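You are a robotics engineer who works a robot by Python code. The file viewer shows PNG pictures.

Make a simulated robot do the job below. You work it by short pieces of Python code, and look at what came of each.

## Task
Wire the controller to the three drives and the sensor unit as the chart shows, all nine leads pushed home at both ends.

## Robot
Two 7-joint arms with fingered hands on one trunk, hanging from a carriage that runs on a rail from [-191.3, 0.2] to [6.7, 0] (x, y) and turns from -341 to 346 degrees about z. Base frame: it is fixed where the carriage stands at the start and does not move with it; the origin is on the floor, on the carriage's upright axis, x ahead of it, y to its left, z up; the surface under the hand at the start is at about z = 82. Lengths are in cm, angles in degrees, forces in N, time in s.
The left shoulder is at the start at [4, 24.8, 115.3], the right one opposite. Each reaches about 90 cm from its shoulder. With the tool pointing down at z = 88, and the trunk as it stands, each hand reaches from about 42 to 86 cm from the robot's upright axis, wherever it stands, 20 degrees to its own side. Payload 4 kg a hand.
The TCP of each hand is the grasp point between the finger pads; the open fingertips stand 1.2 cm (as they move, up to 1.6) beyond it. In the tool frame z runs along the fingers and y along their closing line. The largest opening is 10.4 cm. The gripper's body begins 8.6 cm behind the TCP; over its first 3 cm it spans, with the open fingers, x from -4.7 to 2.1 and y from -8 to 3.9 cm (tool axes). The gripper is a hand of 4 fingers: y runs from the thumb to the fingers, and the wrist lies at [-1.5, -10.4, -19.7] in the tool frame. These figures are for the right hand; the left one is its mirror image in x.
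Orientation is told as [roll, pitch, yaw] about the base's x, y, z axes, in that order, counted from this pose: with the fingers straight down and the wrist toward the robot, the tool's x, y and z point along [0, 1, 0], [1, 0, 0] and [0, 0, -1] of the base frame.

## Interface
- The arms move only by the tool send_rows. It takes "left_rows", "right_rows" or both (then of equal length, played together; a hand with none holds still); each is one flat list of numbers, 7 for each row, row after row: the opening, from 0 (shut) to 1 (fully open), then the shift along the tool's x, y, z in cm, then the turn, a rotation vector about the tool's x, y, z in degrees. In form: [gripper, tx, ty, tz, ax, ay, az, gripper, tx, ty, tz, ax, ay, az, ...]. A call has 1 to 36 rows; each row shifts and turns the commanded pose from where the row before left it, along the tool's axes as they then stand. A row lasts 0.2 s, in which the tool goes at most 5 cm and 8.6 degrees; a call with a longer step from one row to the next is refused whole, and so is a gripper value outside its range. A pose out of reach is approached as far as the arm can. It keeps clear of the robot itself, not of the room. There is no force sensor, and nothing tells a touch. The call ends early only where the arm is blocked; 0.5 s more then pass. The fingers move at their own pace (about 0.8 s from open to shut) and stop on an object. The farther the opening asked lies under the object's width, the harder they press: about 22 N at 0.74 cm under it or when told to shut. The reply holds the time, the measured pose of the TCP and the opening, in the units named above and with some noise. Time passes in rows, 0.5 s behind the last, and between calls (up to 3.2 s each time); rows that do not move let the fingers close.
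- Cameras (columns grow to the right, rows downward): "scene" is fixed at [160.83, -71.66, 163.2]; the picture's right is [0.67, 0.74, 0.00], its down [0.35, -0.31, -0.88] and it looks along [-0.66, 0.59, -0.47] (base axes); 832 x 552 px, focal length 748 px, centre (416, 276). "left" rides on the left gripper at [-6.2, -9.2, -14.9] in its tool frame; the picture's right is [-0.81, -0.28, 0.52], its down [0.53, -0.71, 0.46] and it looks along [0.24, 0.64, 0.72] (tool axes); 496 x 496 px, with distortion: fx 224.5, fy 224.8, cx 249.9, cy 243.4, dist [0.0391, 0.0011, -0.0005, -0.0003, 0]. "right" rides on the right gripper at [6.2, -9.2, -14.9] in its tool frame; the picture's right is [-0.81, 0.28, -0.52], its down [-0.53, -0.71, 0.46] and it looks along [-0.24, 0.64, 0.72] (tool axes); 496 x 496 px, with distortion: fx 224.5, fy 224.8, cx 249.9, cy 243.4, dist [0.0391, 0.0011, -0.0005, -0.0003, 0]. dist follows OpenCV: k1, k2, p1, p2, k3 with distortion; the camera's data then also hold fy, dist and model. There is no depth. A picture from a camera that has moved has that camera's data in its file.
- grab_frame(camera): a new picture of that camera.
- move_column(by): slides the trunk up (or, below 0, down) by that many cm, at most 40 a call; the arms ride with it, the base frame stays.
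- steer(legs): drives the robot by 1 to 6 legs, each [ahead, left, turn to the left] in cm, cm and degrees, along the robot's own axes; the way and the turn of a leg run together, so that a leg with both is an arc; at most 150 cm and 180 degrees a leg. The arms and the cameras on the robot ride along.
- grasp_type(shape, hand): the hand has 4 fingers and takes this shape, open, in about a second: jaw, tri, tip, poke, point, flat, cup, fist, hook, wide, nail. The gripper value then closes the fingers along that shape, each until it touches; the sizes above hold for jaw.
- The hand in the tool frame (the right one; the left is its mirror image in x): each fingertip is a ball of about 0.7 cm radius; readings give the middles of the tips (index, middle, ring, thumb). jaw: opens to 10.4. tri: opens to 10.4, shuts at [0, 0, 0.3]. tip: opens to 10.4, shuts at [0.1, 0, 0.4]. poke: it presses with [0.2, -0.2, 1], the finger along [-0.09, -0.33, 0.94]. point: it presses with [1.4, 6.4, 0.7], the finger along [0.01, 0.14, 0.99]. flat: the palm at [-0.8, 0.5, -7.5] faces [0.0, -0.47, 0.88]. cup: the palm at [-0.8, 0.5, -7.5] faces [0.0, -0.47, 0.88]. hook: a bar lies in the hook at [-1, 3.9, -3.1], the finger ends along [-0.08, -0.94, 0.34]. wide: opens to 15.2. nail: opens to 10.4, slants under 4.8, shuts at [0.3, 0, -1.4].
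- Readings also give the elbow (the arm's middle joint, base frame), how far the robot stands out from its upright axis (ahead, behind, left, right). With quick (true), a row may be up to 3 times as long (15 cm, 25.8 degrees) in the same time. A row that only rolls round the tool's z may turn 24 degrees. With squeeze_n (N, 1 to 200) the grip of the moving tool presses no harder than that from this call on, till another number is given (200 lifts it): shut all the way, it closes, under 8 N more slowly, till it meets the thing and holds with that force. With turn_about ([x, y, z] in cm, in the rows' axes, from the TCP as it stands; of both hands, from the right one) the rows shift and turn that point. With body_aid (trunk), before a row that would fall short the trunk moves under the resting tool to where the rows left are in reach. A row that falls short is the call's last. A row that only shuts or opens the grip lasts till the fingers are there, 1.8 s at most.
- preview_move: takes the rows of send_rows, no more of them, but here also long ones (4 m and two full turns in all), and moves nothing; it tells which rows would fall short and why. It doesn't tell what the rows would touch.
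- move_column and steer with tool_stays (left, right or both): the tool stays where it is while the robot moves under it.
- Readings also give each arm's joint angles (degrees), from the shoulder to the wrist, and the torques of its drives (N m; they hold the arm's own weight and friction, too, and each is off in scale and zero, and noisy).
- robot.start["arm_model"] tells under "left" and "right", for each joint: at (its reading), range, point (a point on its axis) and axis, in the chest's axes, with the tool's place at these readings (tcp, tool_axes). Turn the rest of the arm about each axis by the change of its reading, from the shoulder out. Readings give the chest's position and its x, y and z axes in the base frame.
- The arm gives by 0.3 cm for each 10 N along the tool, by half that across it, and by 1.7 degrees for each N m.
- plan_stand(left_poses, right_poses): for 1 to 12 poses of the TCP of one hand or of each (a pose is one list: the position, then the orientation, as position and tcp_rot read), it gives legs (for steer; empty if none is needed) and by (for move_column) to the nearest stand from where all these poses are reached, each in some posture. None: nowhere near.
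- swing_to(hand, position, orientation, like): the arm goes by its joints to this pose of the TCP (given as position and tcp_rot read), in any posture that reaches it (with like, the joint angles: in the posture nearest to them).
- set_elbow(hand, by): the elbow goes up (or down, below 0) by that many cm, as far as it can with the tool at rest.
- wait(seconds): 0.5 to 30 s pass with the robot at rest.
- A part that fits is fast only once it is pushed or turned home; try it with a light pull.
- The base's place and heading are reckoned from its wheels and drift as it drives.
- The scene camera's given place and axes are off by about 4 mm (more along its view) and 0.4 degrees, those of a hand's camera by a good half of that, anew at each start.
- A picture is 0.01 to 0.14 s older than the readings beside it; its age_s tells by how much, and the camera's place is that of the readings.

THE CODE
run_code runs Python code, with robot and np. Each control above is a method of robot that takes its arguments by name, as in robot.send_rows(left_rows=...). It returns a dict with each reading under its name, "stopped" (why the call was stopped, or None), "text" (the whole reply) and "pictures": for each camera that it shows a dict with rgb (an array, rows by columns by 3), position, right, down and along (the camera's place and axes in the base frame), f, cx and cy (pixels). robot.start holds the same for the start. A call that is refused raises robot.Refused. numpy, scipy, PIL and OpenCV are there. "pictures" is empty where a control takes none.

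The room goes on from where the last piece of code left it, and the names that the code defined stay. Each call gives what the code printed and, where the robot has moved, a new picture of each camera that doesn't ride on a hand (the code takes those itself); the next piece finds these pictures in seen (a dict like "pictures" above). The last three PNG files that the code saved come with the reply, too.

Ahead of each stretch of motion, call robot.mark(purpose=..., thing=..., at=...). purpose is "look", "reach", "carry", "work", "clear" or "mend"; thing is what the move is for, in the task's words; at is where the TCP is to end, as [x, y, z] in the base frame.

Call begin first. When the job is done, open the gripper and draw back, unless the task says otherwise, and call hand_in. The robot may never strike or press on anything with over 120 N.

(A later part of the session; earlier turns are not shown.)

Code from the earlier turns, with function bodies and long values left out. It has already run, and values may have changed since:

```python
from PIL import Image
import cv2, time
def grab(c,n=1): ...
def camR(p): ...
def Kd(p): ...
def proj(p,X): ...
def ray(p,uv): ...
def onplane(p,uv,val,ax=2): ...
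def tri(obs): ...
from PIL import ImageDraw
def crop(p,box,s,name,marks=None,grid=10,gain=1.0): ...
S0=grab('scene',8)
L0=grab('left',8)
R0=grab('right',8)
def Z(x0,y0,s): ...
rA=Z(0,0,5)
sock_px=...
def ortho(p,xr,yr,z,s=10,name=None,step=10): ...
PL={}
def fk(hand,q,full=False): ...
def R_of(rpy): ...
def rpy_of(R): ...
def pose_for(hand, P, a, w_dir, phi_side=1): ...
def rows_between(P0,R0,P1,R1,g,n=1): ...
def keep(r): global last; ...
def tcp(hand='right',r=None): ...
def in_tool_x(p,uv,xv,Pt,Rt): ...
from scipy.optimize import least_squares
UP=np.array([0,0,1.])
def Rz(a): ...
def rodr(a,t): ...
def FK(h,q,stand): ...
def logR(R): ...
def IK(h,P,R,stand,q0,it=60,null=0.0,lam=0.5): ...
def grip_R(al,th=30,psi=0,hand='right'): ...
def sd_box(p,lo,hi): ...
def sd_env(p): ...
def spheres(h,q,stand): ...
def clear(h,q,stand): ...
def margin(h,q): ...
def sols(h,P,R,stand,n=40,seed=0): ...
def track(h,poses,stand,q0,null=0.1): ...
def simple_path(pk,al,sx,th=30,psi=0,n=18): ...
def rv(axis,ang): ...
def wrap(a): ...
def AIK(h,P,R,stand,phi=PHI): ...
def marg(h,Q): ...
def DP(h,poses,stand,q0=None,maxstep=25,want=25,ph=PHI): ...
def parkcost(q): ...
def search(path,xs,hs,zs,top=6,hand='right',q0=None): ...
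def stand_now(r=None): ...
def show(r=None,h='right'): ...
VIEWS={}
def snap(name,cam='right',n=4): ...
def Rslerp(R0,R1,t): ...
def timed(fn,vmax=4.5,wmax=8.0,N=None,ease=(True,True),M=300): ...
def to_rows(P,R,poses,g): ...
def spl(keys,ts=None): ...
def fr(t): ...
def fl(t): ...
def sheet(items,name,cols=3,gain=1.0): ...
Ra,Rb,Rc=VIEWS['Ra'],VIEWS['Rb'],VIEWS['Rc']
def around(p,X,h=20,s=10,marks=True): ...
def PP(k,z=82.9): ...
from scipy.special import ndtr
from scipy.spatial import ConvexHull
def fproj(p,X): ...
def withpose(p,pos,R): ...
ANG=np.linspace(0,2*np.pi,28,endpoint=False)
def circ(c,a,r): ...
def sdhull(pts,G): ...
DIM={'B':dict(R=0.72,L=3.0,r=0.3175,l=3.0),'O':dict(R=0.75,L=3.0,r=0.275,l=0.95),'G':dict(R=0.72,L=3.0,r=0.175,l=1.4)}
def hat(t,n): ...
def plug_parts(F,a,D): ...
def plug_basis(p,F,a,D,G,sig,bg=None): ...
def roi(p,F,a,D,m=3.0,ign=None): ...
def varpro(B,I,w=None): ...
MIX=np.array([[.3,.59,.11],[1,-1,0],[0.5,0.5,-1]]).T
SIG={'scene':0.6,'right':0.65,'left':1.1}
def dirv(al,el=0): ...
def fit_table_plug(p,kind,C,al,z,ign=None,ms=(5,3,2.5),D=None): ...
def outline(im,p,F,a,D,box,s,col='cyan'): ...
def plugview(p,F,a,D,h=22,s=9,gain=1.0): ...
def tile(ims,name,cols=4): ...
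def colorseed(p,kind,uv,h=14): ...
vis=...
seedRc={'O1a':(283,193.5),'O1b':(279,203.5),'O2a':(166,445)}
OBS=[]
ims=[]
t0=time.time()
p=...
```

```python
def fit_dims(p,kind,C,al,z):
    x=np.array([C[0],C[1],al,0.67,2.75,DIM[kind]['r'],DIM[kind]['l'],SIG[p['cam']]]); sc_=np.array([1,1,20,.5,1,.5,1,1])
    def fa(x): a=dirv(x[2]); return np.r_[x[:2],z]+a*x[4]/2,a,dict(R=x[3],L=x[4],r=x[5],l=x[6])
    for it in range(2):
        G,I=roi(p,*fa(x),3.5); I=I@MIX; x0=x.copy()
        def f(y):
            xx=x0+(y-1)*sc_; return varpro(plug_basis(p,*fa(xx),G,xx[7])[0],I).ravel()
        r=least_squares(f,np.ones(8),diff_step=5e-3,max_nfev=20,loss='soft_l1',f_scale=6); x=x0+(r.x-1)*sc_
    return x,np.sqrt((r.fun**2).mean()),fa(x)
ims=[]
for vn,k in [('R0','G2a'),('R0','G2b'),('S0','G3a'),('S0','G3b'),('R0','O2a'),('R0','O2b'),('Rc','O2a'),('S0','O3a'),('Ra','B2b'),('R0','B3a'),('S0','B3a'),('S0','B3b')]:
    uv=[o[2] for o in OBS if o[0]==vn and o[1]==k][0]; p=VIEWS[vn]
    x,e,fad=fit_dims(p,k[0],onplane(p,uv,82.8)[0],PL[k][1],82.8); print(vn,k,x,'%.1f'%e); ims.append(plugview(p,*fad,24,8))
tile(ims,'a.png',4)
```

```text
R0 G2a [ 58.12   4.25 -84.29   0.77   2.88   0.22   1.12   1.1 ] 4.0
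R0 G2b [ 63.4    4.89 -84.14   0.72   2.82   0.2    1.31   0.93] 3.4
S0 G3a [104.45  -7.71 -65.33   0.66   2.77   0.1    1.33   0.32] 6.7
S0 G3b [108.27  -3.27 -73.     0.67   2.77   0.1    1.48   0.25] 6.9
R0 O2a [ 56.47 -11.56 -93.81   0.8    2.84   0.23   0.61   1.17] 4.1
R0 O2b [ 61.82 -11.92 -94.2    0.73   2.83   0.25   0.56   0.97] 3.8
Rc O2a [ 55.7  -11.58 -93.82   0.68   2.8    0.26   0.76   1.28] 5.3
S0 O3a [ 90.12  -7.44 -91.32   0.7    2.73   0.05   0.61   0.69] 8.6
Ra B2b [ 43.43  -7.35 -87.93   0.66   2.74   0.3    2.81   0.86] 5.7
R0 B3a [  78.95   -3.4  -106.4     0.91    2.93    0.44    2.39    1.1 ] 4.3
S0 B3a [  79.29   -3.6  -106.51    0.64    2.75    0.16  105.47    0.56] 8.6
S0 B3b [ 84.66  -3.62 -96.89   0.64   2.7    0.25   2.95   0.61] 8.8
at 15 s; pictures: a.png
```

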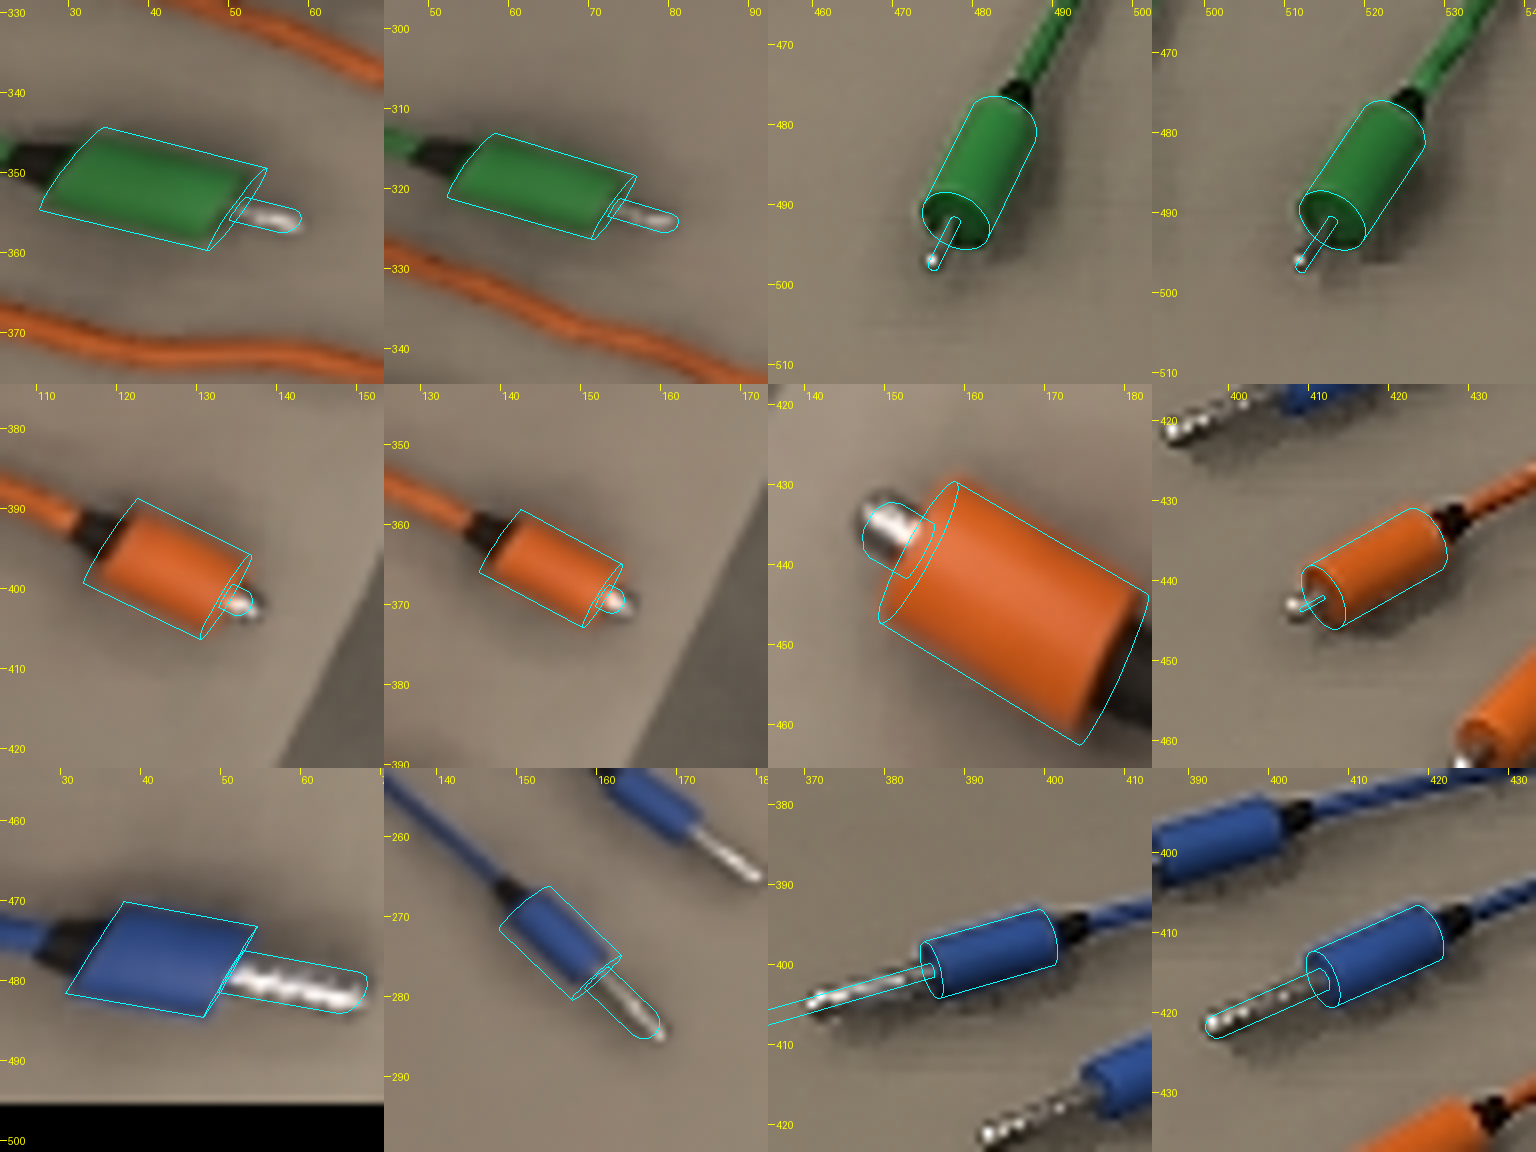

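```python
for k in DIM: DIM[k]['R']=0.67; DIM[k]['L']=2.75
DIM['B']['l']=2.95
SIG={'scene':(0.45,0.9),'right':(0.65,1.1),'left':(1.1,1.4)}
def plug_res(p,F,a,D,G,I,mult=1.0):
    s=SIG[p['cam']]
    return np.r_[varpro(plug_basis(p,F,a,D,G,s[0]*mult)[0],I[:,:1]).ravel(),varpro(plug_basis(p,F,a,D,G,s[1]*mult)[0],I[:,1:]).ravel()]
def lsq(f,x0,scale,h=5e-3,nfev=12,fs=6):
    x0=np.array(x0,float); scale=np.array(scale,float)
    r=least_squares(lambda y:f(x0+(y-1)*scale),np.ones(len(x0)),diff_step=h,max_nfev=nfev,loss='soft_l1',f_scale=fs,xtol=2e-4,ftol=1e-5)
    return x0+(r.x-1)*scale,r
def fit_table_plug(p,kind,C,al,z,ign=None,ms=((5,2),(3,1))):
    D=DIM[kind]; x=np.array([C[0],C[1],al],float)
    def fa(x): a=dirv(x[2]); return np.r_[x[:2],z]+a*D['L']/2,a
    for m,sm in ms:
        G,I=roi(p,*fa(x),D,m,ign); I=I@MIX
        x,r=lsq(lambda x:plug_res(p,*fa(x),D,G,I,sm),x,[1,1,20])
    return np.r_[x[:2],z],x[2],np.sqrt((r.fun**2).mean())
SK={k:np.array([onplane(S0,uv,38.27,1)[0][0],38.27,87.0]) for k,uv in sock_px.items()}
HOLE={k:0.29 for k in ['Xm','Ym','Zm','1','2','3']}; HOLE.update({k:0.19 for k in ['Xs','Ys','Zs','4','5','6']}); HOLE.update({k:0.33 for k in ['7','8','9','cam','probe','lamp']})
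EY=np.array([0,1.,0]); RD=1.0
def fit_sock(p,k,uv,ign=None,free=False,m=2.5,X=None):
    X=onplane(p,uv,SK[k][1],1)[0] if X is None else X; c=fproj(p,X)[0]; d1=fproj(p,circ(X,EY,1.0))-c; s=SIG[p['cam']][0]
    x=np.array([c[0],c[1],RD,HOLE[k],s])
    for it,mult in enumerate((1.8,1)):
        lo=np.maximum(np.floor(x[:2]+d1.min(0)*RD-m-1),0).astype(int); hi=np.minimum(np.ceil(x[:2]+d1.max(0)*RD+m+2),p['rgb'].shape[1::-1]).astype(int)
        Xg,Yg=np.meshgrid(np.arange(lo[0],hi[0]),np.arange(lo[1],hi[1])); G=np.c_[Xg.ravel(),Yg.ravel()].astype(float)
        kk=sdhull(x[:2]+d1*RD,G)<m
        # leave out the lettering above the disc
        kk&=sdhull(fproj(p,X+np.array([[-4,0,1.35],[4,0,1.35],[4,0,4],[-4,0,4]]))-c+x[:2],G)>1.0
        if ign is not None: kk&=~ign(G)
        G=G[kk]; I=p['flt'][G[:,1].astype(int),G[:,0].astype(int)]@MIX[:,:1]; gn=(G-G.mean(0))/G.std(0)
        def f(y):
            z=np.r_[y,x[len(y):]]; c1=ndtr(-sdhull(z[:2]+d1*z[2],G)/(z[4]*mult)); c2=ndtr(-sdhull(z[:2]+d1*z[3],G)/(z[4]*mult))
            return varpro(np.c_[1-c1,gn*(1-c1)[:,None],c1-c2,c2],I).ravel()
        n=5 if free and it else 2
        y,r=lsq(f,x[:n],[10,10,1,1,1][:n]); x[:n]=y
    return x,np.sqrt((r.fun**2).mean())
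for k,uv in sock_px.items():
    x,e=fit_sock(S0,k,uv,free=True); print(k,x,'%.1f'%e,x[:2]-uv)
```

```text
Xm [330.32 199.23   1.11   0.24   0.16] 6.2 [0.32 0.06]
Xs [344.53 205.81   1.1    0.32   0.14] 6.3 [0.03 0.48]
Ym [373.15 219.01   1.12   0.26   0.14] 5.6 [0.32 0.18]
Ys [389.26 226.4    1.1    0.21   0.15] 6.3 [0.09 0.07]
1 [420.27 240.71   1.09   0.2    0.22] 6.1 [0.1  0.21]
2 [432.43 246.36   1.11   0.23   0.19] 8.2 [0.1 0.2]
3 [445.07 252.12   1.09   0.25   0.24] 7.2 [0.07 0.12]
4 [458.06 258.12   1.11  -0.21   0.15] 7.2 [0.06 0.12]
5 [471.5  264.33   1.11   0.24   0.18] 6.4 [0.   0.16]
6 [485.47 270.79   1.12   0.2    0.22] 8.0 [0.13 0.12]
7 [499.76 277.3    1.13   0.31   0.18] 7.4 [ 0.09 -0.03]
8 [514.71 284.27   1.1    0.3    0.29] 7.5 [0.04 0.1 ]
9 [530.06 291.33   1.12   0.31   0.27] 8.1 [-0.11  0.17]
Zm [574.65 311.93   1.11   0.25   0.13] 7.9 [-0.02  0.09]
Zs [601.19 324.21   1.11   0.19   0.15] 7.7 [0.19 0.05]
cam [654.26 348.64   1.11   0.32   0.13] 7.4 [ 0.09 -0.03]
probe [683.67 362.22   1.11   0.33   0.19] 7.5 [0.01 0.22]
lamp [714.81 376.6    1.1    0.34   0.19] 6.7 [0.15 0.27]
at 15 s; pictures: none, as the robot has not moved
```

```python
RD=1.1; SIG['scene']=(0.35,0.8)
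OLD=OBS; OBS=[]
for vn,k,uv,_ in OLD:
    p=VIEWS[vn]
    if (vn,k)==('R0','O3b'): uv=rA(1005,1186)
    if (vn,k)==('Ra','G3a'): uv=(196,238)
    C,al,e=fit_table_plug(p,k[0],onplane(p,uv,82.8)[0],PL[k][1],82.8,ms=((3,1),))
    OBS.append((vn,k,fproj(p,C)[0],0.25))
    if vn in('R0','Ra','Rc') or k in('B1a','B1b','G1a','G1b','B2a'): PL[k]=(C,al)
for k,uv in sock_px.items(): OBS.append(('S0','s'+k,fit_sock(S0,k,uv)[0][:2],0.12))
z9=Z(0,60,9)
for vn,k,uv in [('R0','cam',rA(285,491)),('R0','probe',rA(381,457)),('R0','lamp',rA(465,428)),('R0','Zs',rA(46,572)),('Ra','cam',z9(563,767)),('Ra','probe',z9(707,692)),('Ra','lamp',z9(835,628)),('Ra','Zs',z9(220,941))]:
    x,e=fit_sock(VIEWS[vn],k,uv); OBS.append((vn,'s'+k,x[:2],0.15))
OBS+=[('Rc','TC1',(280.5,148.2),.4),('Rb','TC1',(250.8,172.4),.4),('S0','TC1',(113.6,256.6),.6),('Ra','TC2',(235.0,212.3),.4),('R0','TC2',(252.5,191.7),.4),('L0','TC2',(334.4,47.8),.6)]
for v in VIEWS.values():
    v['pos0']=np.array(v['position']); v['R0']=v['R']; v['base']=0
Rc['base']=1
def expm(v):
    t=np.linalg.norm(v); return np.eye(3) if t<1e-12 else rodr(v/t,t)
CAL={'scene':np.zeros(6),'right':np.zeros(6),'left':np.zeros(6)}; BASE={0:np.zeros(3),1:np.zeros(3)}; DV={}
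PTS={k:PP(k,82.8) for k in PL}; PTS.update({'s'+k:v.copy() for k,v in SK.items()}); PTS['TC1']=np.array([-10,-16,82.1]); PTS['TC2']=np.array([126.6,-16,82.1])
def campose(v,cal,base,dv):
    pos=v['pos0']+v['R0']@cal[:3]; R=v['R0']@expm(np.radians(cal[3:]))
    if v['cam']!='scene':
        T=np.array(v['state'][v['cam']+'_position']); Rd=expm(np.radians(dv[3:])); pos=T+Rd@(pos-T)+dv[:3]; R=Rd@R
        c=np.array([v['state']['robot x, y, heading'][0],0,0]); Rb=Rz(base[2]); pos=c+Rb@(pos-c)+[base[0],base[1],0]; R=Rb@R
    return pos,R
GLOB=dict(zt=82.15,hs=5.0,yf=38.27,yaw=0.,yb=np.zeros(5))
BOXOF=lambda k:{'X':0,'Y':1,'Z':3}.get(k[0],2 if k.isdigit() else 4)
def BA(verbose=True):
    vs=sorted({o[0] for o in OBS}); hv=[v for v in vs if VIEWS[v]['cam']!='scene']; ps=sorted({o[1] for o in OBS}); bs=sorted({VIEWS[v]['base'] for v in hv}-{0})
    x0=np.r_[CAL['scene'],CAL['right'],CAL['left'],GLOB['zt'],GLOB['hs'],GLOB['yf'],GLOB['yaw'],GLOB['yb'],np.ravel([BASE.get(b,np.zeros(3)) for b in bs]),np.ravel([DV.get(v,np.zeros(6)) for v in hv]),np.ravel([PTS[k] for k in ps])]
    by={v:[o for o in OBS if o[0]==v] for v in vs}; pi={k:i for i,k in enumerate(ps)}
    arr={v:(np.array([pi[o[1]] for o in by[v]]),np.array([o[2] for o in by[v]],float),np.array([o[3] for o in by[v]])[:,None]) for v in vs}
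    def un(x):
        cal={'scene':x[:6],'right':x[6:12],'left':x[12:18]}; g=x[18:27]; i=27
        base={0:np.zeros(3)}; base.update({b:x[i+3*j:i+3*j+3] for j,b in enumerate(bs)}); i+=3*len(bs)
        dv={v:x[i+6*j:i+6*j+6] for j,v in enumerate(hv)}; i+=6*len(hv)
        return cal,g,base,dv,x[i:].reshape(-1,3)
    isS=np.array([k[0]=='s' for k in ps]); isP=np.array([k[0] in 'BOG' for k in ps]); isT=np.array([k[:2]=='TC' for k in ps]); bx=np.array([BOXOF(k[1:]) for k in ps if k[0]=='s'])
    ctl=[pi['s%d'%i] for i in range(1,10)]
    def f(x,det=False):
        cal,g,base,dv,X=un(x); r=[]; dd={}
        for v in vs:
            V=VIEWS[v]; pos,R=campose(V,cal[V['cam']],base[V['base']],dv.get(v)); idx,uv,s=arr[v]
            q={k:V[k] for k in('f','fy','cx','cy','dist') if k in V}; q['position']=pos;q['R']=R
            e=fproj(q,X[idx])-uv; dd[v]=e; r.append((e/s).ravel())
        if det: return dd
        r+=[cal['scene']/[.4,.4,.7,.4,.4,.4],cal['right']/.22,cal['left']/.22]
        r+=[base[b]/[.25,.1,.25] for b in bs]+[dv[v]/[.08,.08,.08,.08,.08,.08] for v in hv]
        r+=[(X[isP,2]-g[0]-0.67)/0.02,(X[isT,2]-g[0])/0.02,(X[isS,2]-g[0]-g[1])/0.005,(X[isS,1]-g[2]-g[4:][bx]-np.radians(g[3])*(X[isS,0]-58))/0.005,g[4:]/0.02,[g[3]/0.15],np.diff(X[ctl,0],2)/0.005]
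        return np.concatenate(r)
    r=least_squares(f,x0,loss='soft_l1',f_scale=2,max_nfev=25)
    cal,g,base,dv,X=un(r.x); CAL.update(cal);BASE.update(base);DV.update(dv); GLOB.update(zt=g[0],hs=g[1],yf=g[2],yaw=g[3],yb=g[4:])
    for k,i in pi.items():
        PTS[k]=X[i]
        if k[0]=='s': SK[k[1:]]=X[i]
    for v in vs:
        V=VIEWS[v]; V.update(withpose(V,*campose(V,CAL[V['cam']],BASE[V['base']],DV.get(v))))
    if verbose:
        print('cost %.1f n %d'%(2*r.cost,len(r.fun)-len(x0)),CAL,GLOB,BASE)
        for v,e in f(r.x,True).items(): print(v,len(e),'rms %.2f max %.2f'%(np.sqrt((e**2).mean()),abs(e).max()),by[v][abs(e).max(1).argmax()][1],DV.get(v))
    return r
r=BA()
for k,v in PTS.items(): print(k,v,'%.1f'%PL[k][1] if k in PL else '')
sd=np.sqrt(np.diag(np.linalg.inv(r.jac.T@r.jac))); print(sd[:30])
```

```text
Traceback (most recent call last):
  File "code26", line 65, in <module>
    r=BA()
  File "code26", line 54, in BA
    r=least_squares(f,x0,loss='soft_l1',f_scale=2,max_nfev=25)
  File "code26", line 46, in f
    V=VIEWS[v]; pos,R=campose(V,cal[V['cam']],base[V['base']],dv.get(v)); idx,uv,s=arr[v]
                      ~~~~~~~^^^^^^^^^^^^^^^^^^^^^^^^^^^^^^^^^^^^^^^^^^^
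  File "code26", line 26, in campose
    T=np.array(v['state'][v['cam']+'_position']); Rd=expm(np.radians(dv[3:])); pos=T+Rd@(pos-T)+dv[:3]; R=Rd@R
               ~^^^^^^^^^
KeyError: 'state'
at 15 s; pictures: none, as the robot has not moved
```

```python
L0['state']=R0['state']
r=BA()
for k,v in PTS.items(): print(k,v,'%.1f'%PL[k][1] if k in PL else '')
sd=np.sqrt(np.diag(np.linalg.inv(r.jac.T@r.jac))); print(sd[:30])
```

```text
cost 68.1 n 110 {'scene': array([-0.16, -0.14, -0.16, -0.17,  0.15,  0.42]), 'right': array([-0.18,  0.08, -0.24, -0.13,  0.06, -0.47]), 'left': array([ 0.  ,  0.01,  0.14, -0.24,  0.04,  0.16])} {'zt': np.float64(81.44463630688486), 'hs': np.float64(4.676563432445722), 'yf': np.float64(38.82207102718882), 'yaw': np.float64(0.022504404265740262), 'yb': array([-0., -0.,  0.,  0., -0.])} {0: array([0., 0., 0.]), 1: array([ 0.08, -0.06, -0.08])}
L0 9 rms 0.13 max 0.40 TC2 [ 0.01  0.   -0.01  0.02  0.03 -0.  ]
R0 15 rms 0.12 max 0.29 G2a [ 0.02  0.03 -0.02 -0.01 -0.01 -0.01]
Ra 16 rms 0.17 max 0.50 B3a [-0.05 -0.01  0.04 -0.04  0.01  0.05]
Rb 1 rms 0.13 max 0.16 TC1 [ 0.01  0.02 -0.01  0.   -0.01 -0.02]
Rc 4 rms 0.12 max 0.26 O1b [ 0.01 -0.04  0.   -0.01 -0.01  0.01]
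S0 37 rms 0.18 max 0.96 G2a None
O1a [ 10.87 -10.02  82.12] -110.1
O1b [ 14.62 -10.05  82.11] -101.0
B1a [20.05 -0.05 82.11] -82.9
B1b [23.51 -1.93 82.11] -72.9
G1a [31.41 -0.48 82.11] -75.8
G1b [34.61  2.57 82.11] -71.0
B2a [37.49 -7.95 82.11] -88.6
B2b [42.76 -7.8  82.11] -87.9
O2a [ 56.13 -11.82  82.11] -93.9
O2b [ 61.55 -12.15  82.12] -94.1
G2a [57.64  4.2  82.13] -84.4
G2b [63.02  4.85 82.13] -84.2
B3a [78.93 -3.36 82.11] -105.7
B3b [84.33 -3.42 82.11] -97.4
O3a [89.77 -7.12 82.11] -89.6
O3b [94.98 -7.83 82.11] -76.8
G3a [104.24  -7.58  82.12] -64.9
G3b [108.1   -3.09  82.1 ] -74.3
sXm [ 4.05 38.8  86.12] 
sXs [10.42 38.8  86.12] 
sYm [22.42 38.81 86.12] 
sYs [28.8  38.81 86.12] 
s1 [40.31 38.82 86.12] 
s2 [44.6  38.82 86.12] 
s3 [48.89 38.82 86.12] 
s4 [53.17 38.82 86.12] 
s5 [57.46 38.82 86.12] 
s6 [61.75 38.82 86.12] 
s7 [66.04 38.83 86.12] 
s8 [70.33 38.83 86.12] 
s9 [74.62 38.83 86.12] 
sZm [86.22 38.84 86.12] 
sZs [92.59 38.84 86.12] 
scam [104.4   38.84  86.12] 
sprobe [110.41  38.84  86.12] 
slamp [116.41  38.84  86.12] 
TC1 [-11.99 -16.05  81.44] 
TC2 [127.85 -16.26  81.45] 
[0.26 0.3  0.42 0.12 0.11 0.11 0.14 0.15 0.17 0.1  0.13 0.13 0.18 0.16 0.18 0.13 0.16 0.17 0.25 0.11 0.18 0.1  0.02 0.02 0.02 0.02 0.02 0.19 0.09 0.13]
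at 15 s; pictures: none, as the robot has not moved
```

```python
PIN=np.array([0.03,-0.08,0.42])   # middle between the finger balls, tool frame
CURBASE=1
def to_world(P,R=None,b=None):
    b=BASE[CURBASE] if b is None else b; c=np.array([last['robot x, y, heading'][0],0,0]); Rb=Rz(b[2]); W=c+Rb@(np.array(P)-c)+[b[0],b[1],0]
    return W if R is None else (W,Rb@R)
def wtcp(h='right'): return to_world(*tcp(h))
def snap(name,cam='right',n=3):
    p=grab(cam,n); p['state']=dict(last); p['cam']=cam; p['pos0']=np.array(p['position']); p['R0']=camR(p); p['base']=CURBASE if cam!='scene' else 0
    if cam=='scene': p['pos0']=S0['pos0'];p['R0']=S0['R0']
    p=withpose(p,*campose(p,CAL[cam],BASE[p['base']],np.zeros(6))); VIEWS[name]=p; return p
CMD=list(wtcp())     # my book of the commanded pose, in the world frame
def run(poses,g,preview=True,**kw):
    rows=to_rows(CMD[0],CMD[1],poses,g); out=None
    if preview and len(poses)<=36:
        pv=robot.preview_move(right_rows=rows)['text']
        if 'short' in pv: print('NOT SENT:',pv); return None
    for i in range(0,len(rows),36*7):
        out=keep(robot.send_rows(right_rows=rows[i:i+36*7],**kw))
        if out['stopped'] or 'short' in out['text']: print('!!',out['text'][-400:]); CMD[:]=wtcp(); return out
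    CMD[:]=[np.array(poses[-1][0]),poses[-1][1]]
    P,R=wtcp(); print('t %.1f cmd'%out['time'],CMD[0],'err',P-CMD[0],np.degrees(logR(R@CMD[1].T)),'w',out['right_gripper_width'],'q',out['right_joint angles'],'chest',out['chest position'])
    return out
def line(P1,R1=None,**kw):
    P0,R0_=CMD; R1=R0_ if R1 is None else R1
    return timed(lambda t:(P0+(np.array(P1)-P0)*t,Rslerp(R0_,R1,t)),M=40,**kw)
def pickpose(C,al,zt,th=30,back=0.42,dz=0.78):
    R=grip_R(al,th); pin=np.r_[C[:2],zt+dz]-dirv(al)*back; return pin-R@PIN,R
def lookoff(al): a=dirv(al); return UP*3.6-a*3.0-np.cross(a,UP)*1.5
Pk,Rk=pickpose(PTS['B2b'],PL['B2b'][1],GLOB['zt'])
robot.mark(purpose='reach',thing='blue lead',at=[float(v) for v in Pk])
run(line(Pk+lookoff(PL['B2b'][1]),Rk),0.33)
p=snap('Rd'); s=snap('Sd','scene')
def tipsw(st_=None):
    P,R=wtcp(); return P+np.array(last['right_fingertips'])[[0,3]]@R.T
crop(p,(0,0,496,496),2.5,'a.png',grid=20,marks=fproj(p,np.vstack([tipsw(),PTS['B2b'],PTS['B2a'],PTS['O1a'],PTS['O1b'],PTS['TC1']])))
c=fproj(s,tipsw()).mean(0); crop(s,(c[0]-50,c[1]-50,c[0]+50,c[1]+50),10,'b.png',marks=fproj(s,tipsw()),gain=1.4)
```

```text
t 15.9 cmd [44.05 -4.09 86.17] err [-0.07  0.01 -0.13] [-0.21  0.19  0.15] w 3.52 q [82.8, 34.9, -125.2, 96.0, -62.1, 81.2, 88.4] chest [6.38, 0.06, 129.86]
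at 16 s; pictures: scene, a.png, b.png
```

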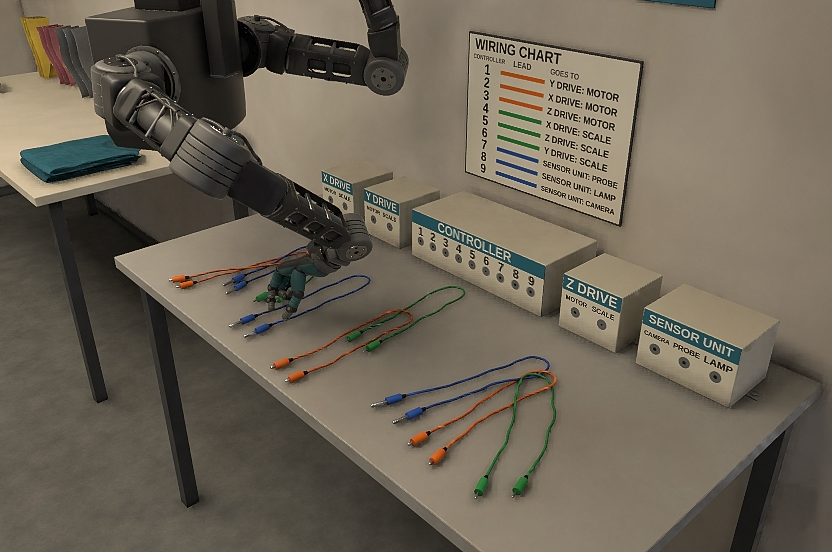

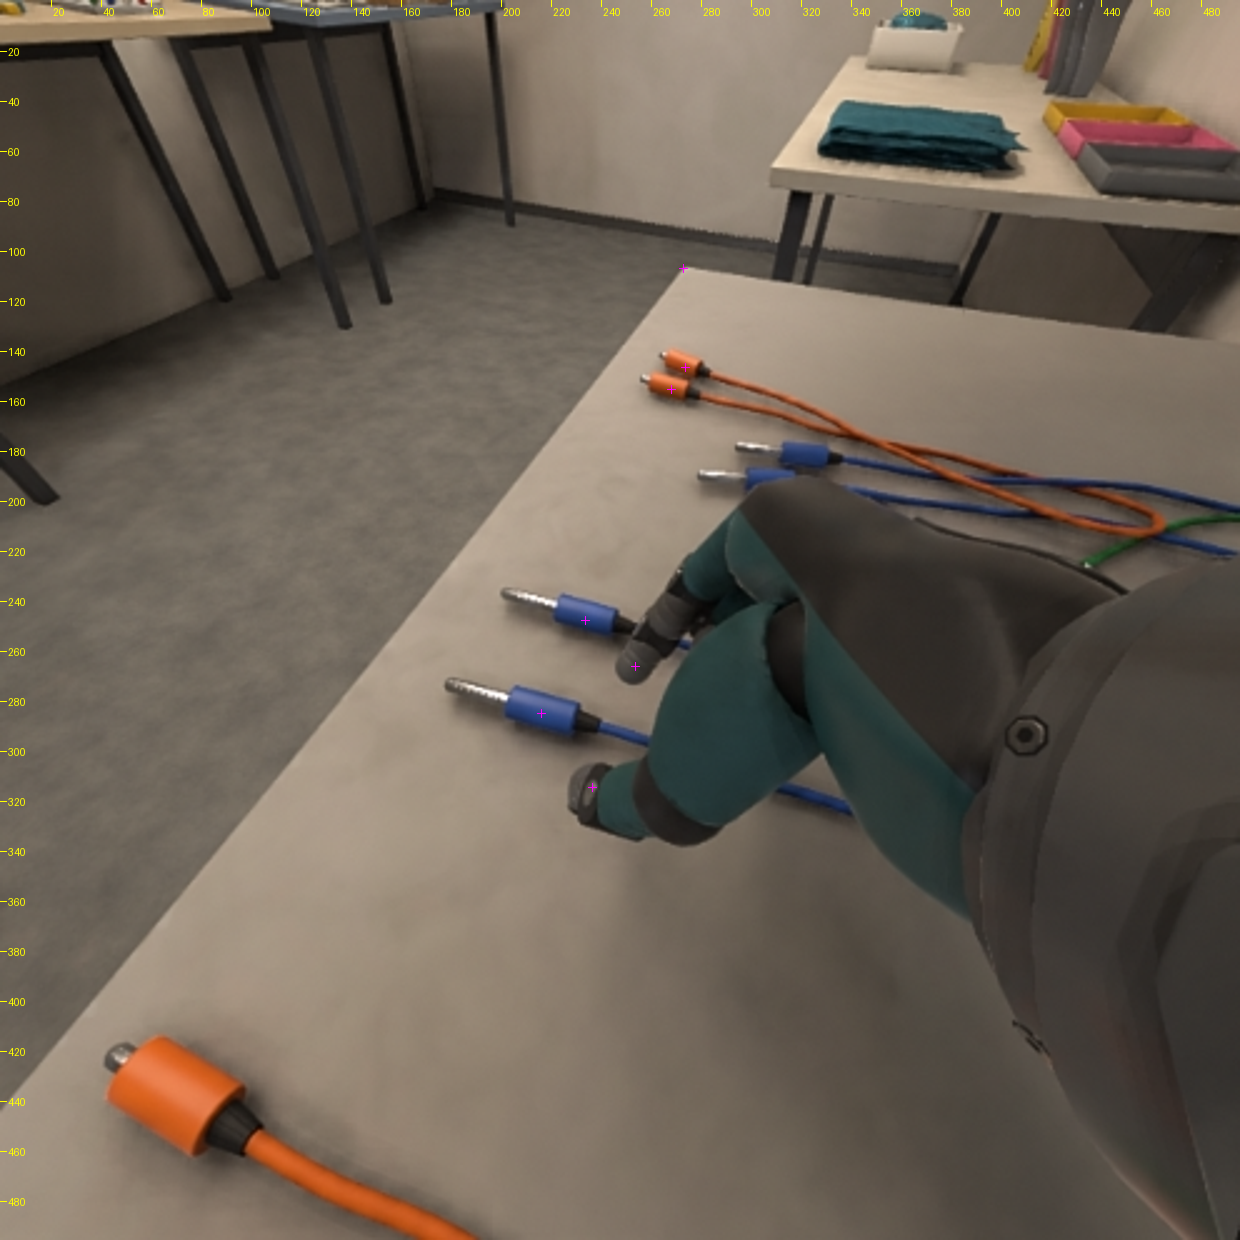

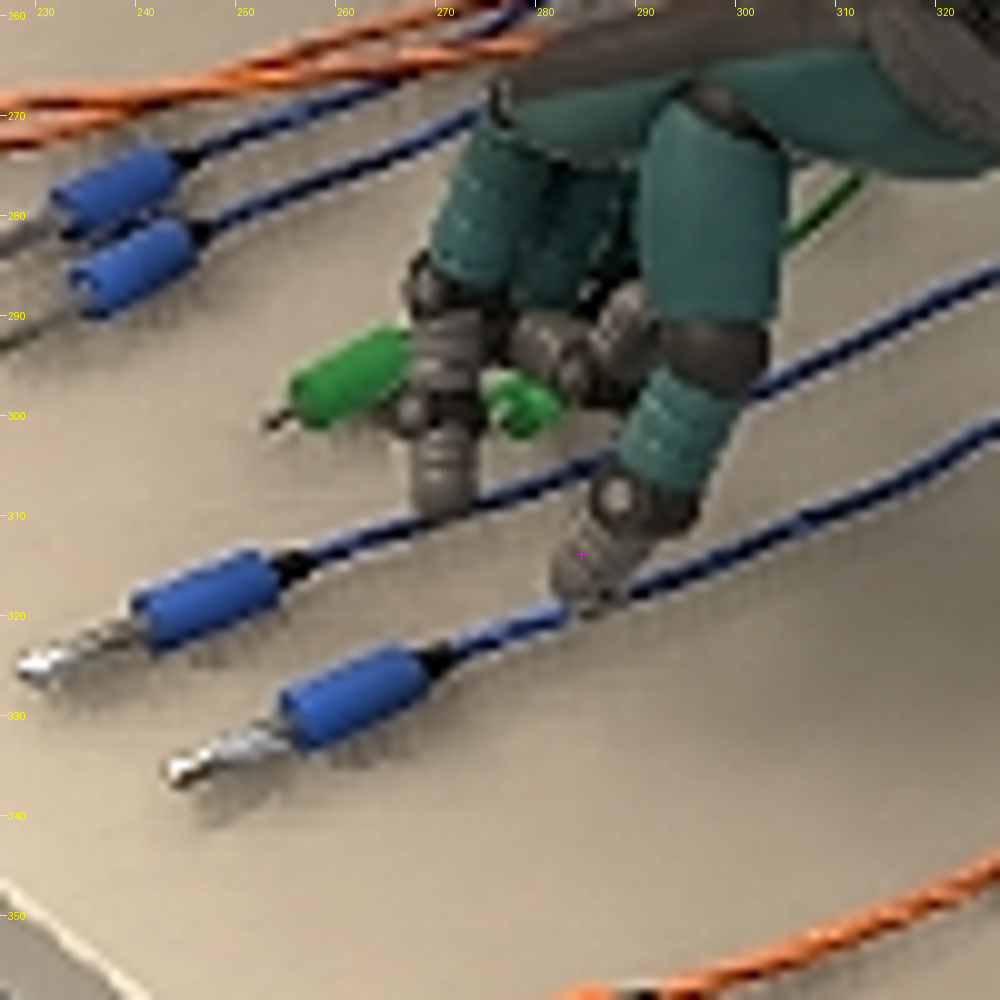

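```python
def addplugs(vn,ks,ign=None,sig=0.25):
    p=VIEWS[vn]; ims=[]
    for k in ks:
        C,al,e=fit_table_plug(p,k[0],PTS[k],PL[k][1],PTS[k][2],ign); OBS.append((vn,k,fproj(p,C)[0],sig)); print(k,C,'%.1f %.1f'%(al,e)); PL[k]=(C,al)
        ims.append(plugview(p,C+dirv(al)*1.375,dirv(al),DIM[k[0]],32,6))
    return ims
ims=addplugs('Rd',['B2b','B2a','O1a','O1b','B1a','O2a'])
tile(ims,'a.png',3)
Rd=VIEWS['Rd']
sheet([around(Rd,PTS['TC1'],20,12),around(Rd,tipsw()[0],20,12),around(VIEWS['Sd'],tipsw(),20,12)],'b.png',3,gain=1.5)
crop(Rd,(280,150,496,240),8,'c.png')
```

```text
B2b [42.71 -7.73 82.11] -86.9 9.8
B2a [37.29 -7.94 82.11] -88.6 9.1
O1a [ 10.82 -10.08  82.12] -103.9 14.9
O1b [ 14.37 -10.25  82.11] -95.9 8.7
B1a [19.56  0.04 82.11] -79.2 7.8
O2a [ 56.02 -11.87  82.11] -94.0 6.7
at 16 s; pictures: a.png, b.png, c.png
```

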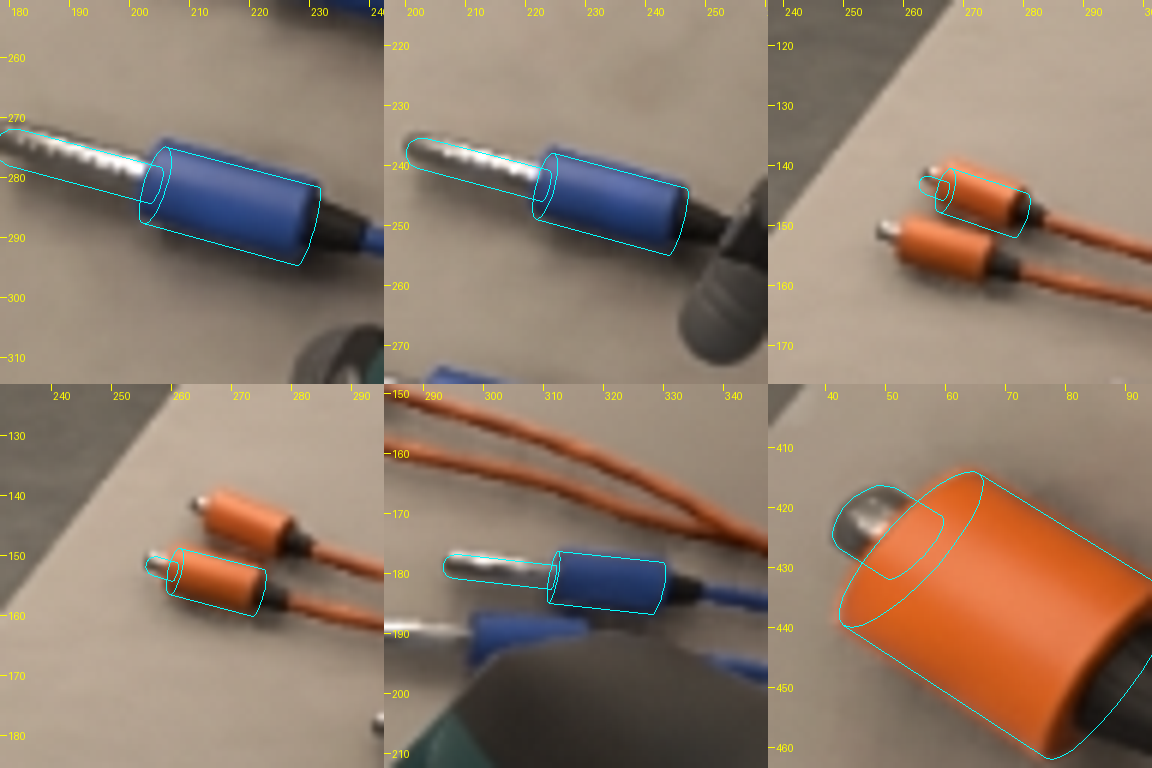

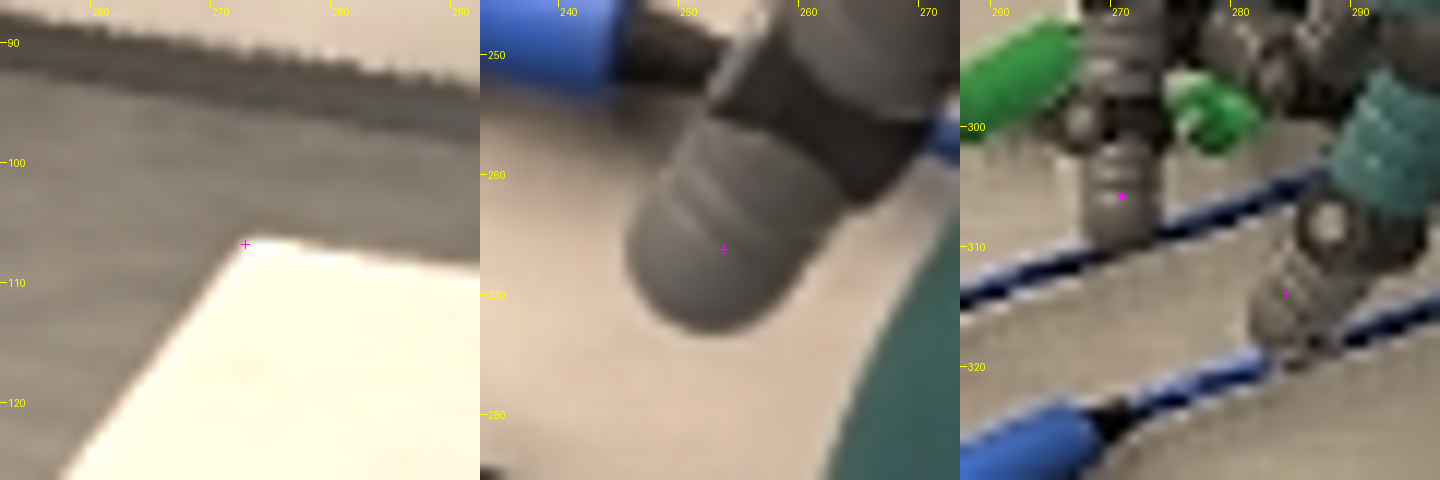

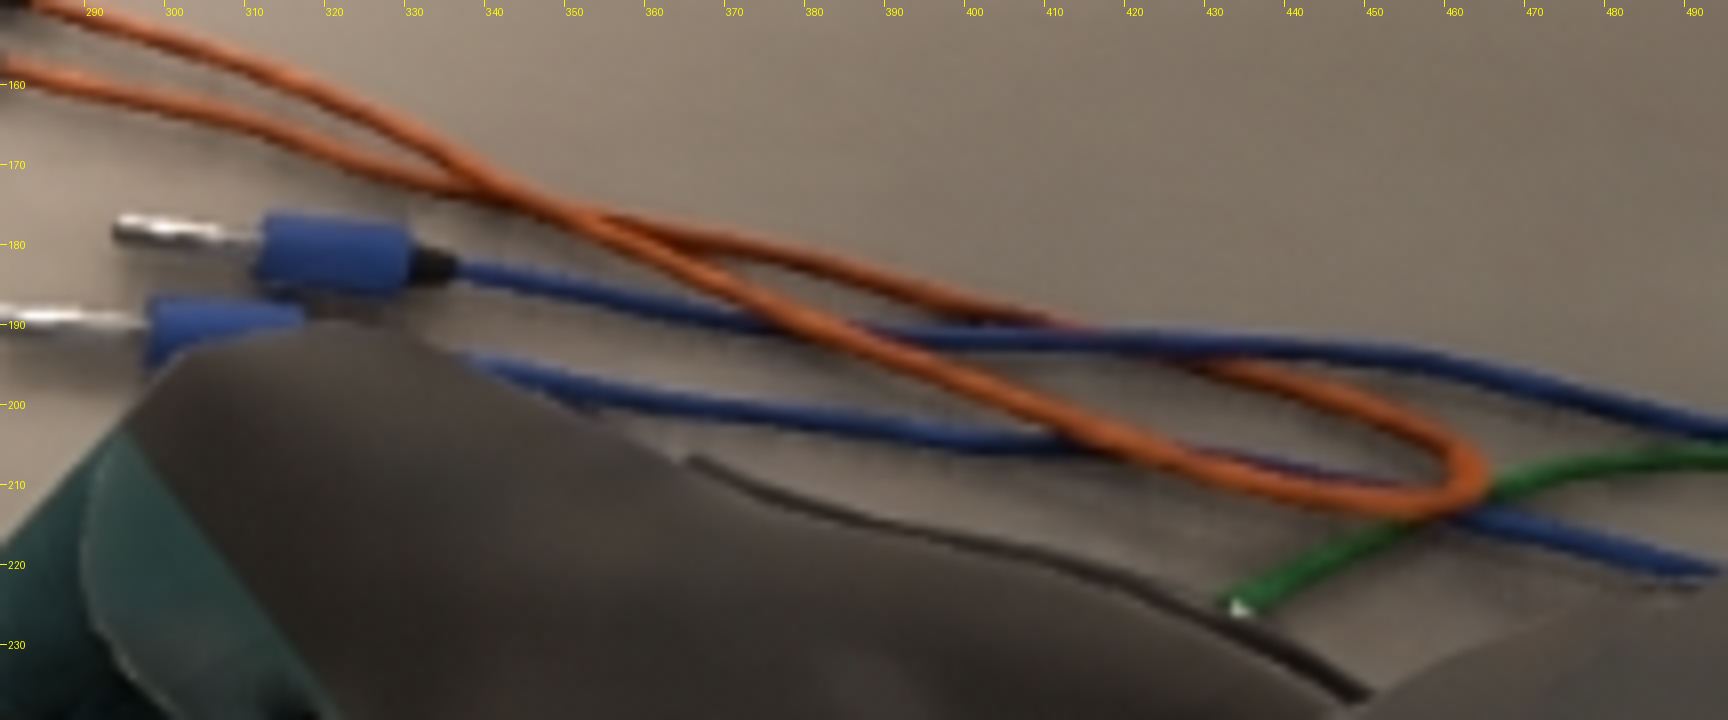

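```python
class RR: pass
def lsq(f,x0,scale,h=1e-2,nfev=14,fs=12,tol=2e-3):
    x=np.array(x0,float); scale=np.array(scale,float); r=f(x); cost=lambda r:np.sqrt(1+(r/fs)**2).sum(); c=cost(r)
    for it in range(nfev):
        J=np.array([(f(x+h*scale*e)-r)/h for e in np.eye(len(x))]).T; w=1/np.sqrt(1+(r/fs)**2)
        H=(J*w[:,None]).T@J; d=-np.linalg.solve(H+1e-9*np.trace(H)*np.eye(len(x)),(J*w[:,None]).T@r)
        best=None
        for k in (1,2,4,8):
            if abs(d*k).max()>0.4 and k>1: break
            r2=f(x+d*k*scale); c2=cost(r2)
            if c2<(best[0] if best else c): best=(c2,k,r2)
            else: break
        if best is None:
            r2=f(x+d*0.3*scale); c2=cost(r2)
            if c2<c: best=(c2,0.3,r2)
            else: break
        c,k,r=best; x=x+d*k*scale
        if abs(d*k).max()<tol: break
    o=RR(); o.fun=r; o.H=H; o.it=it; return x,o
OBS=[o for o in OBS if o[0]!='Rd']
t0=time.time()
ims=addplugs('Rd',['B2b','B2a','O1a','O1b','B1a','O2a']); print(time.time()-t0)
tile(ims,'a.png',3)
```

```text
B2b [42.71 -7.73 82.11] -87.0 9.7
B2a [37.31 -7.94 82.11] -88.8 9.1
O1a [ 10.9  -10.09  82.12] -103.0 15.9
O1b [ 14.38 -10.24  82.11] -96.3 8.6
B1a [19.58  0.04 82.11] -79.4 7.8
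O2a [ 56.02 -11.87  82.11] -94.0 6.7
6.681906461715698
at 16 s; pictures: a.png
```

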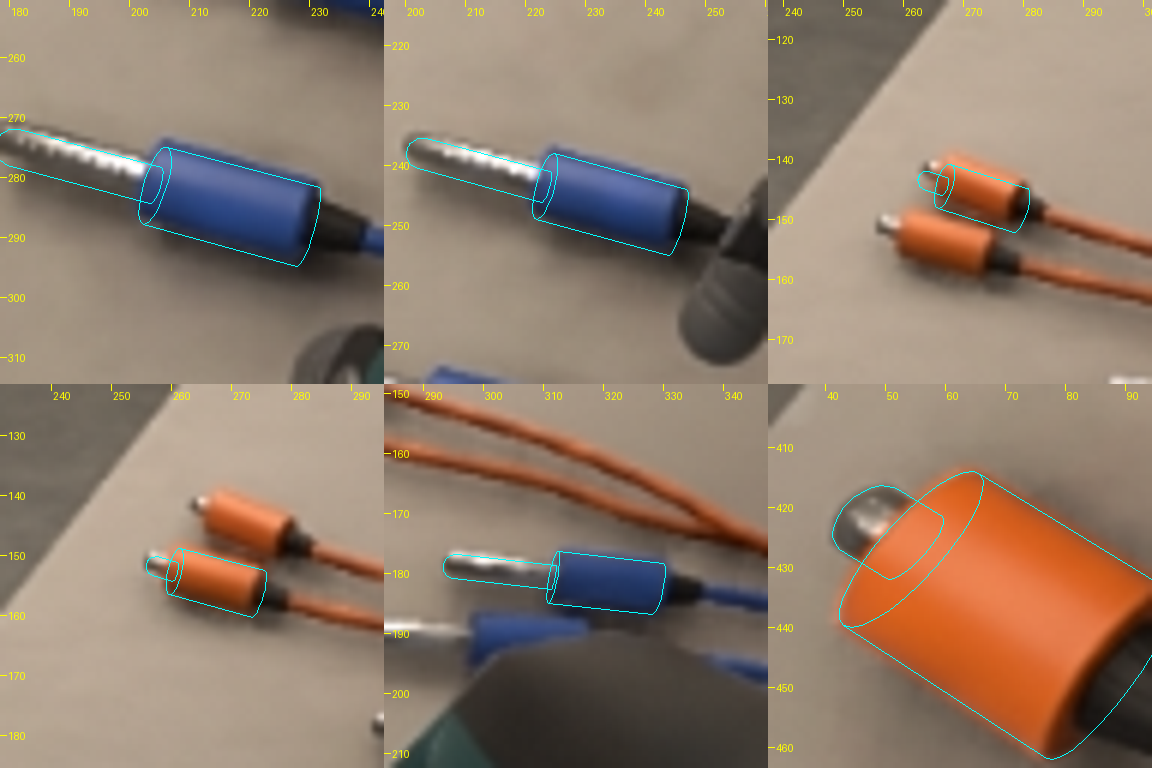

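```python
try:
    import matplotlib; matplotlib.use('Agg'); import matplotlib.pyplot as plt; HAVE_MPL=True
except Exception as e: HAVE_MPL=False; print(e)
from scipy.ndimage import map_coordinates
def profile(p,F,a,s0,s1,half=1.2,n=49):
    v=F-p['position']; nn=np.cross(a,v); nn/=np.linalg.norm(nn); t=np.linspace(-half,half,n); s=np.linspace(s0,s1,12)
    X=F+s[:,None,None]*a+t[None,:,None]*nn; uv=fproj(p,X.reshape(-1,3))
    I=np.stack([map_coordinates(p['flt'][...,c],[uv[:,1],uv[:,0]],order=3,mode='nearest') for c in range(3)],1).reshape(len(s),n,3)
    return t,I.mean(0)@MIX,nn
C,al=PL['B2b']; a=dirv(al); F=C+a*1.375
t,pb,nn=profile(Rd,F,a,-2.3,-0.5); t,pp,nn=profile(Rd,F,a,0.6,2.2); print(nn)
for i in range(len(t)): print('%.2f'%t[i],pb[i].round(0),pp[i].round(0))
```

```text
No module named 'matplotlib'
[ 0.88  0.05 -0.48]
-1.20 [139.  15.  24.] [157.  16.  25.]
-1.15 [138.  15.  24.] [157.  16.  25.]
-1.10 [136.  15.  24.] [156.  15.  25.]
-1.05 [135.  14.  23.] [156.  15.  25.]
-1.00 [134.  14.  21.] [154.  15.  25.]
-0.95 [134.  12.  16.] [153.  15.  26.]
-0.90 [134.   9.   8.] [151.  15.  26.]
-0.85 [127.   4.  -4.] [150.  15.  26.]
-0.80 [109.  -1. -18.] [149.  15.  25.]
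-0.75 [ 89.  -7. -32.] [148.  15.  26.]
-0.70 [ 79. -11. -44.] [147.  15.  26.]
-0.65 [ 84. -14. -52.] [146.  15.  25.]
-0.60 [ 95. -15. -56.] [147.  15.  25.]
-0.55 [104. -15. -56.] [145.  14.  23.]
-0.50 [110. -15. -56.] [132.  13.  21.]
-0.45 [112. -14. -55.] [115.  12.  19.]
-0.40 [111. -13. -55.] [120.  12.  17.]
-0.35 [109. -13. -55.] [164.  10.  14.]
-0.30 [106. -14. -57.] [219.   8.  11.]
-0.25 [101. -16. -59.] [241.   6.   9.]
-0.20 [ 95. -17. -62.] [221.   7.  10.]
-0.15 [ 89. -19. -64.] [181.   8.  11.]
-0.10 [ 82. -21. -67.] [141.   8.  11.]
-0.05 [ 78. -23. -69.] [108.   8.  10.]
0.00 [ 74. -24. -70.] [86.  7. 10.]
0.05 [ 71. -25. -71.] [78.  7. 10.]
0.10 [ 68. -25. -71.] [77.  7. 10.]
0.15 [ 65. -25. -70.] [77.  7. 10.]
0.20 [ 62. -25. -68.] [75.  8. 11.]
0.25 [ 60. -24. -66.] [74.  8. 12.]
0.30 [ 57. -23. -63.] [74.  9. 13.]
0.35 [ 54. -21. -59.] [75.  9. 14.]
0.40 [ 50. -18. -54.] [77.  9. 14.]
0.45 [ 46. -15. -47.] [79.  9. 15.]
0.50 [ 45. -12. -39.] [81. 10. 15.]
0.55 [ 47.  -8. -29.] [83. 10. 15.]
0.60 [ 48.  -3. -18.] [86. 10. 16.]
0.65 [48.  0. -9.] [90. 11. 16.]
0.70 [49.  3. -1.] [95. 11. 17.]
0.75 [52.  5.  4.] [100.  12.  17.]
0.80 [56.  6.  7.] [104.  12.  18.]
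0.85 [60.  7.  9.] [108.  13.  18.]
0.90 [64.  8. 10.] [112.  13.  19.]
0.95 [70.  8. 11.] [116.  13.  20.]
1.00 [76.  9. 11.] [120.  14.  20.]
1.05 [83.  9. 12.] [123.  14.  21.]
1.10 [89. 10. 13.] [126.  14.  21.]
1.15 [94. 10. 14.] [129.  14.  22.]
1.20 [97. 11. 14.] [132.  15.  23.]
at 16 s; pictures: none, as the robot has not moved
```

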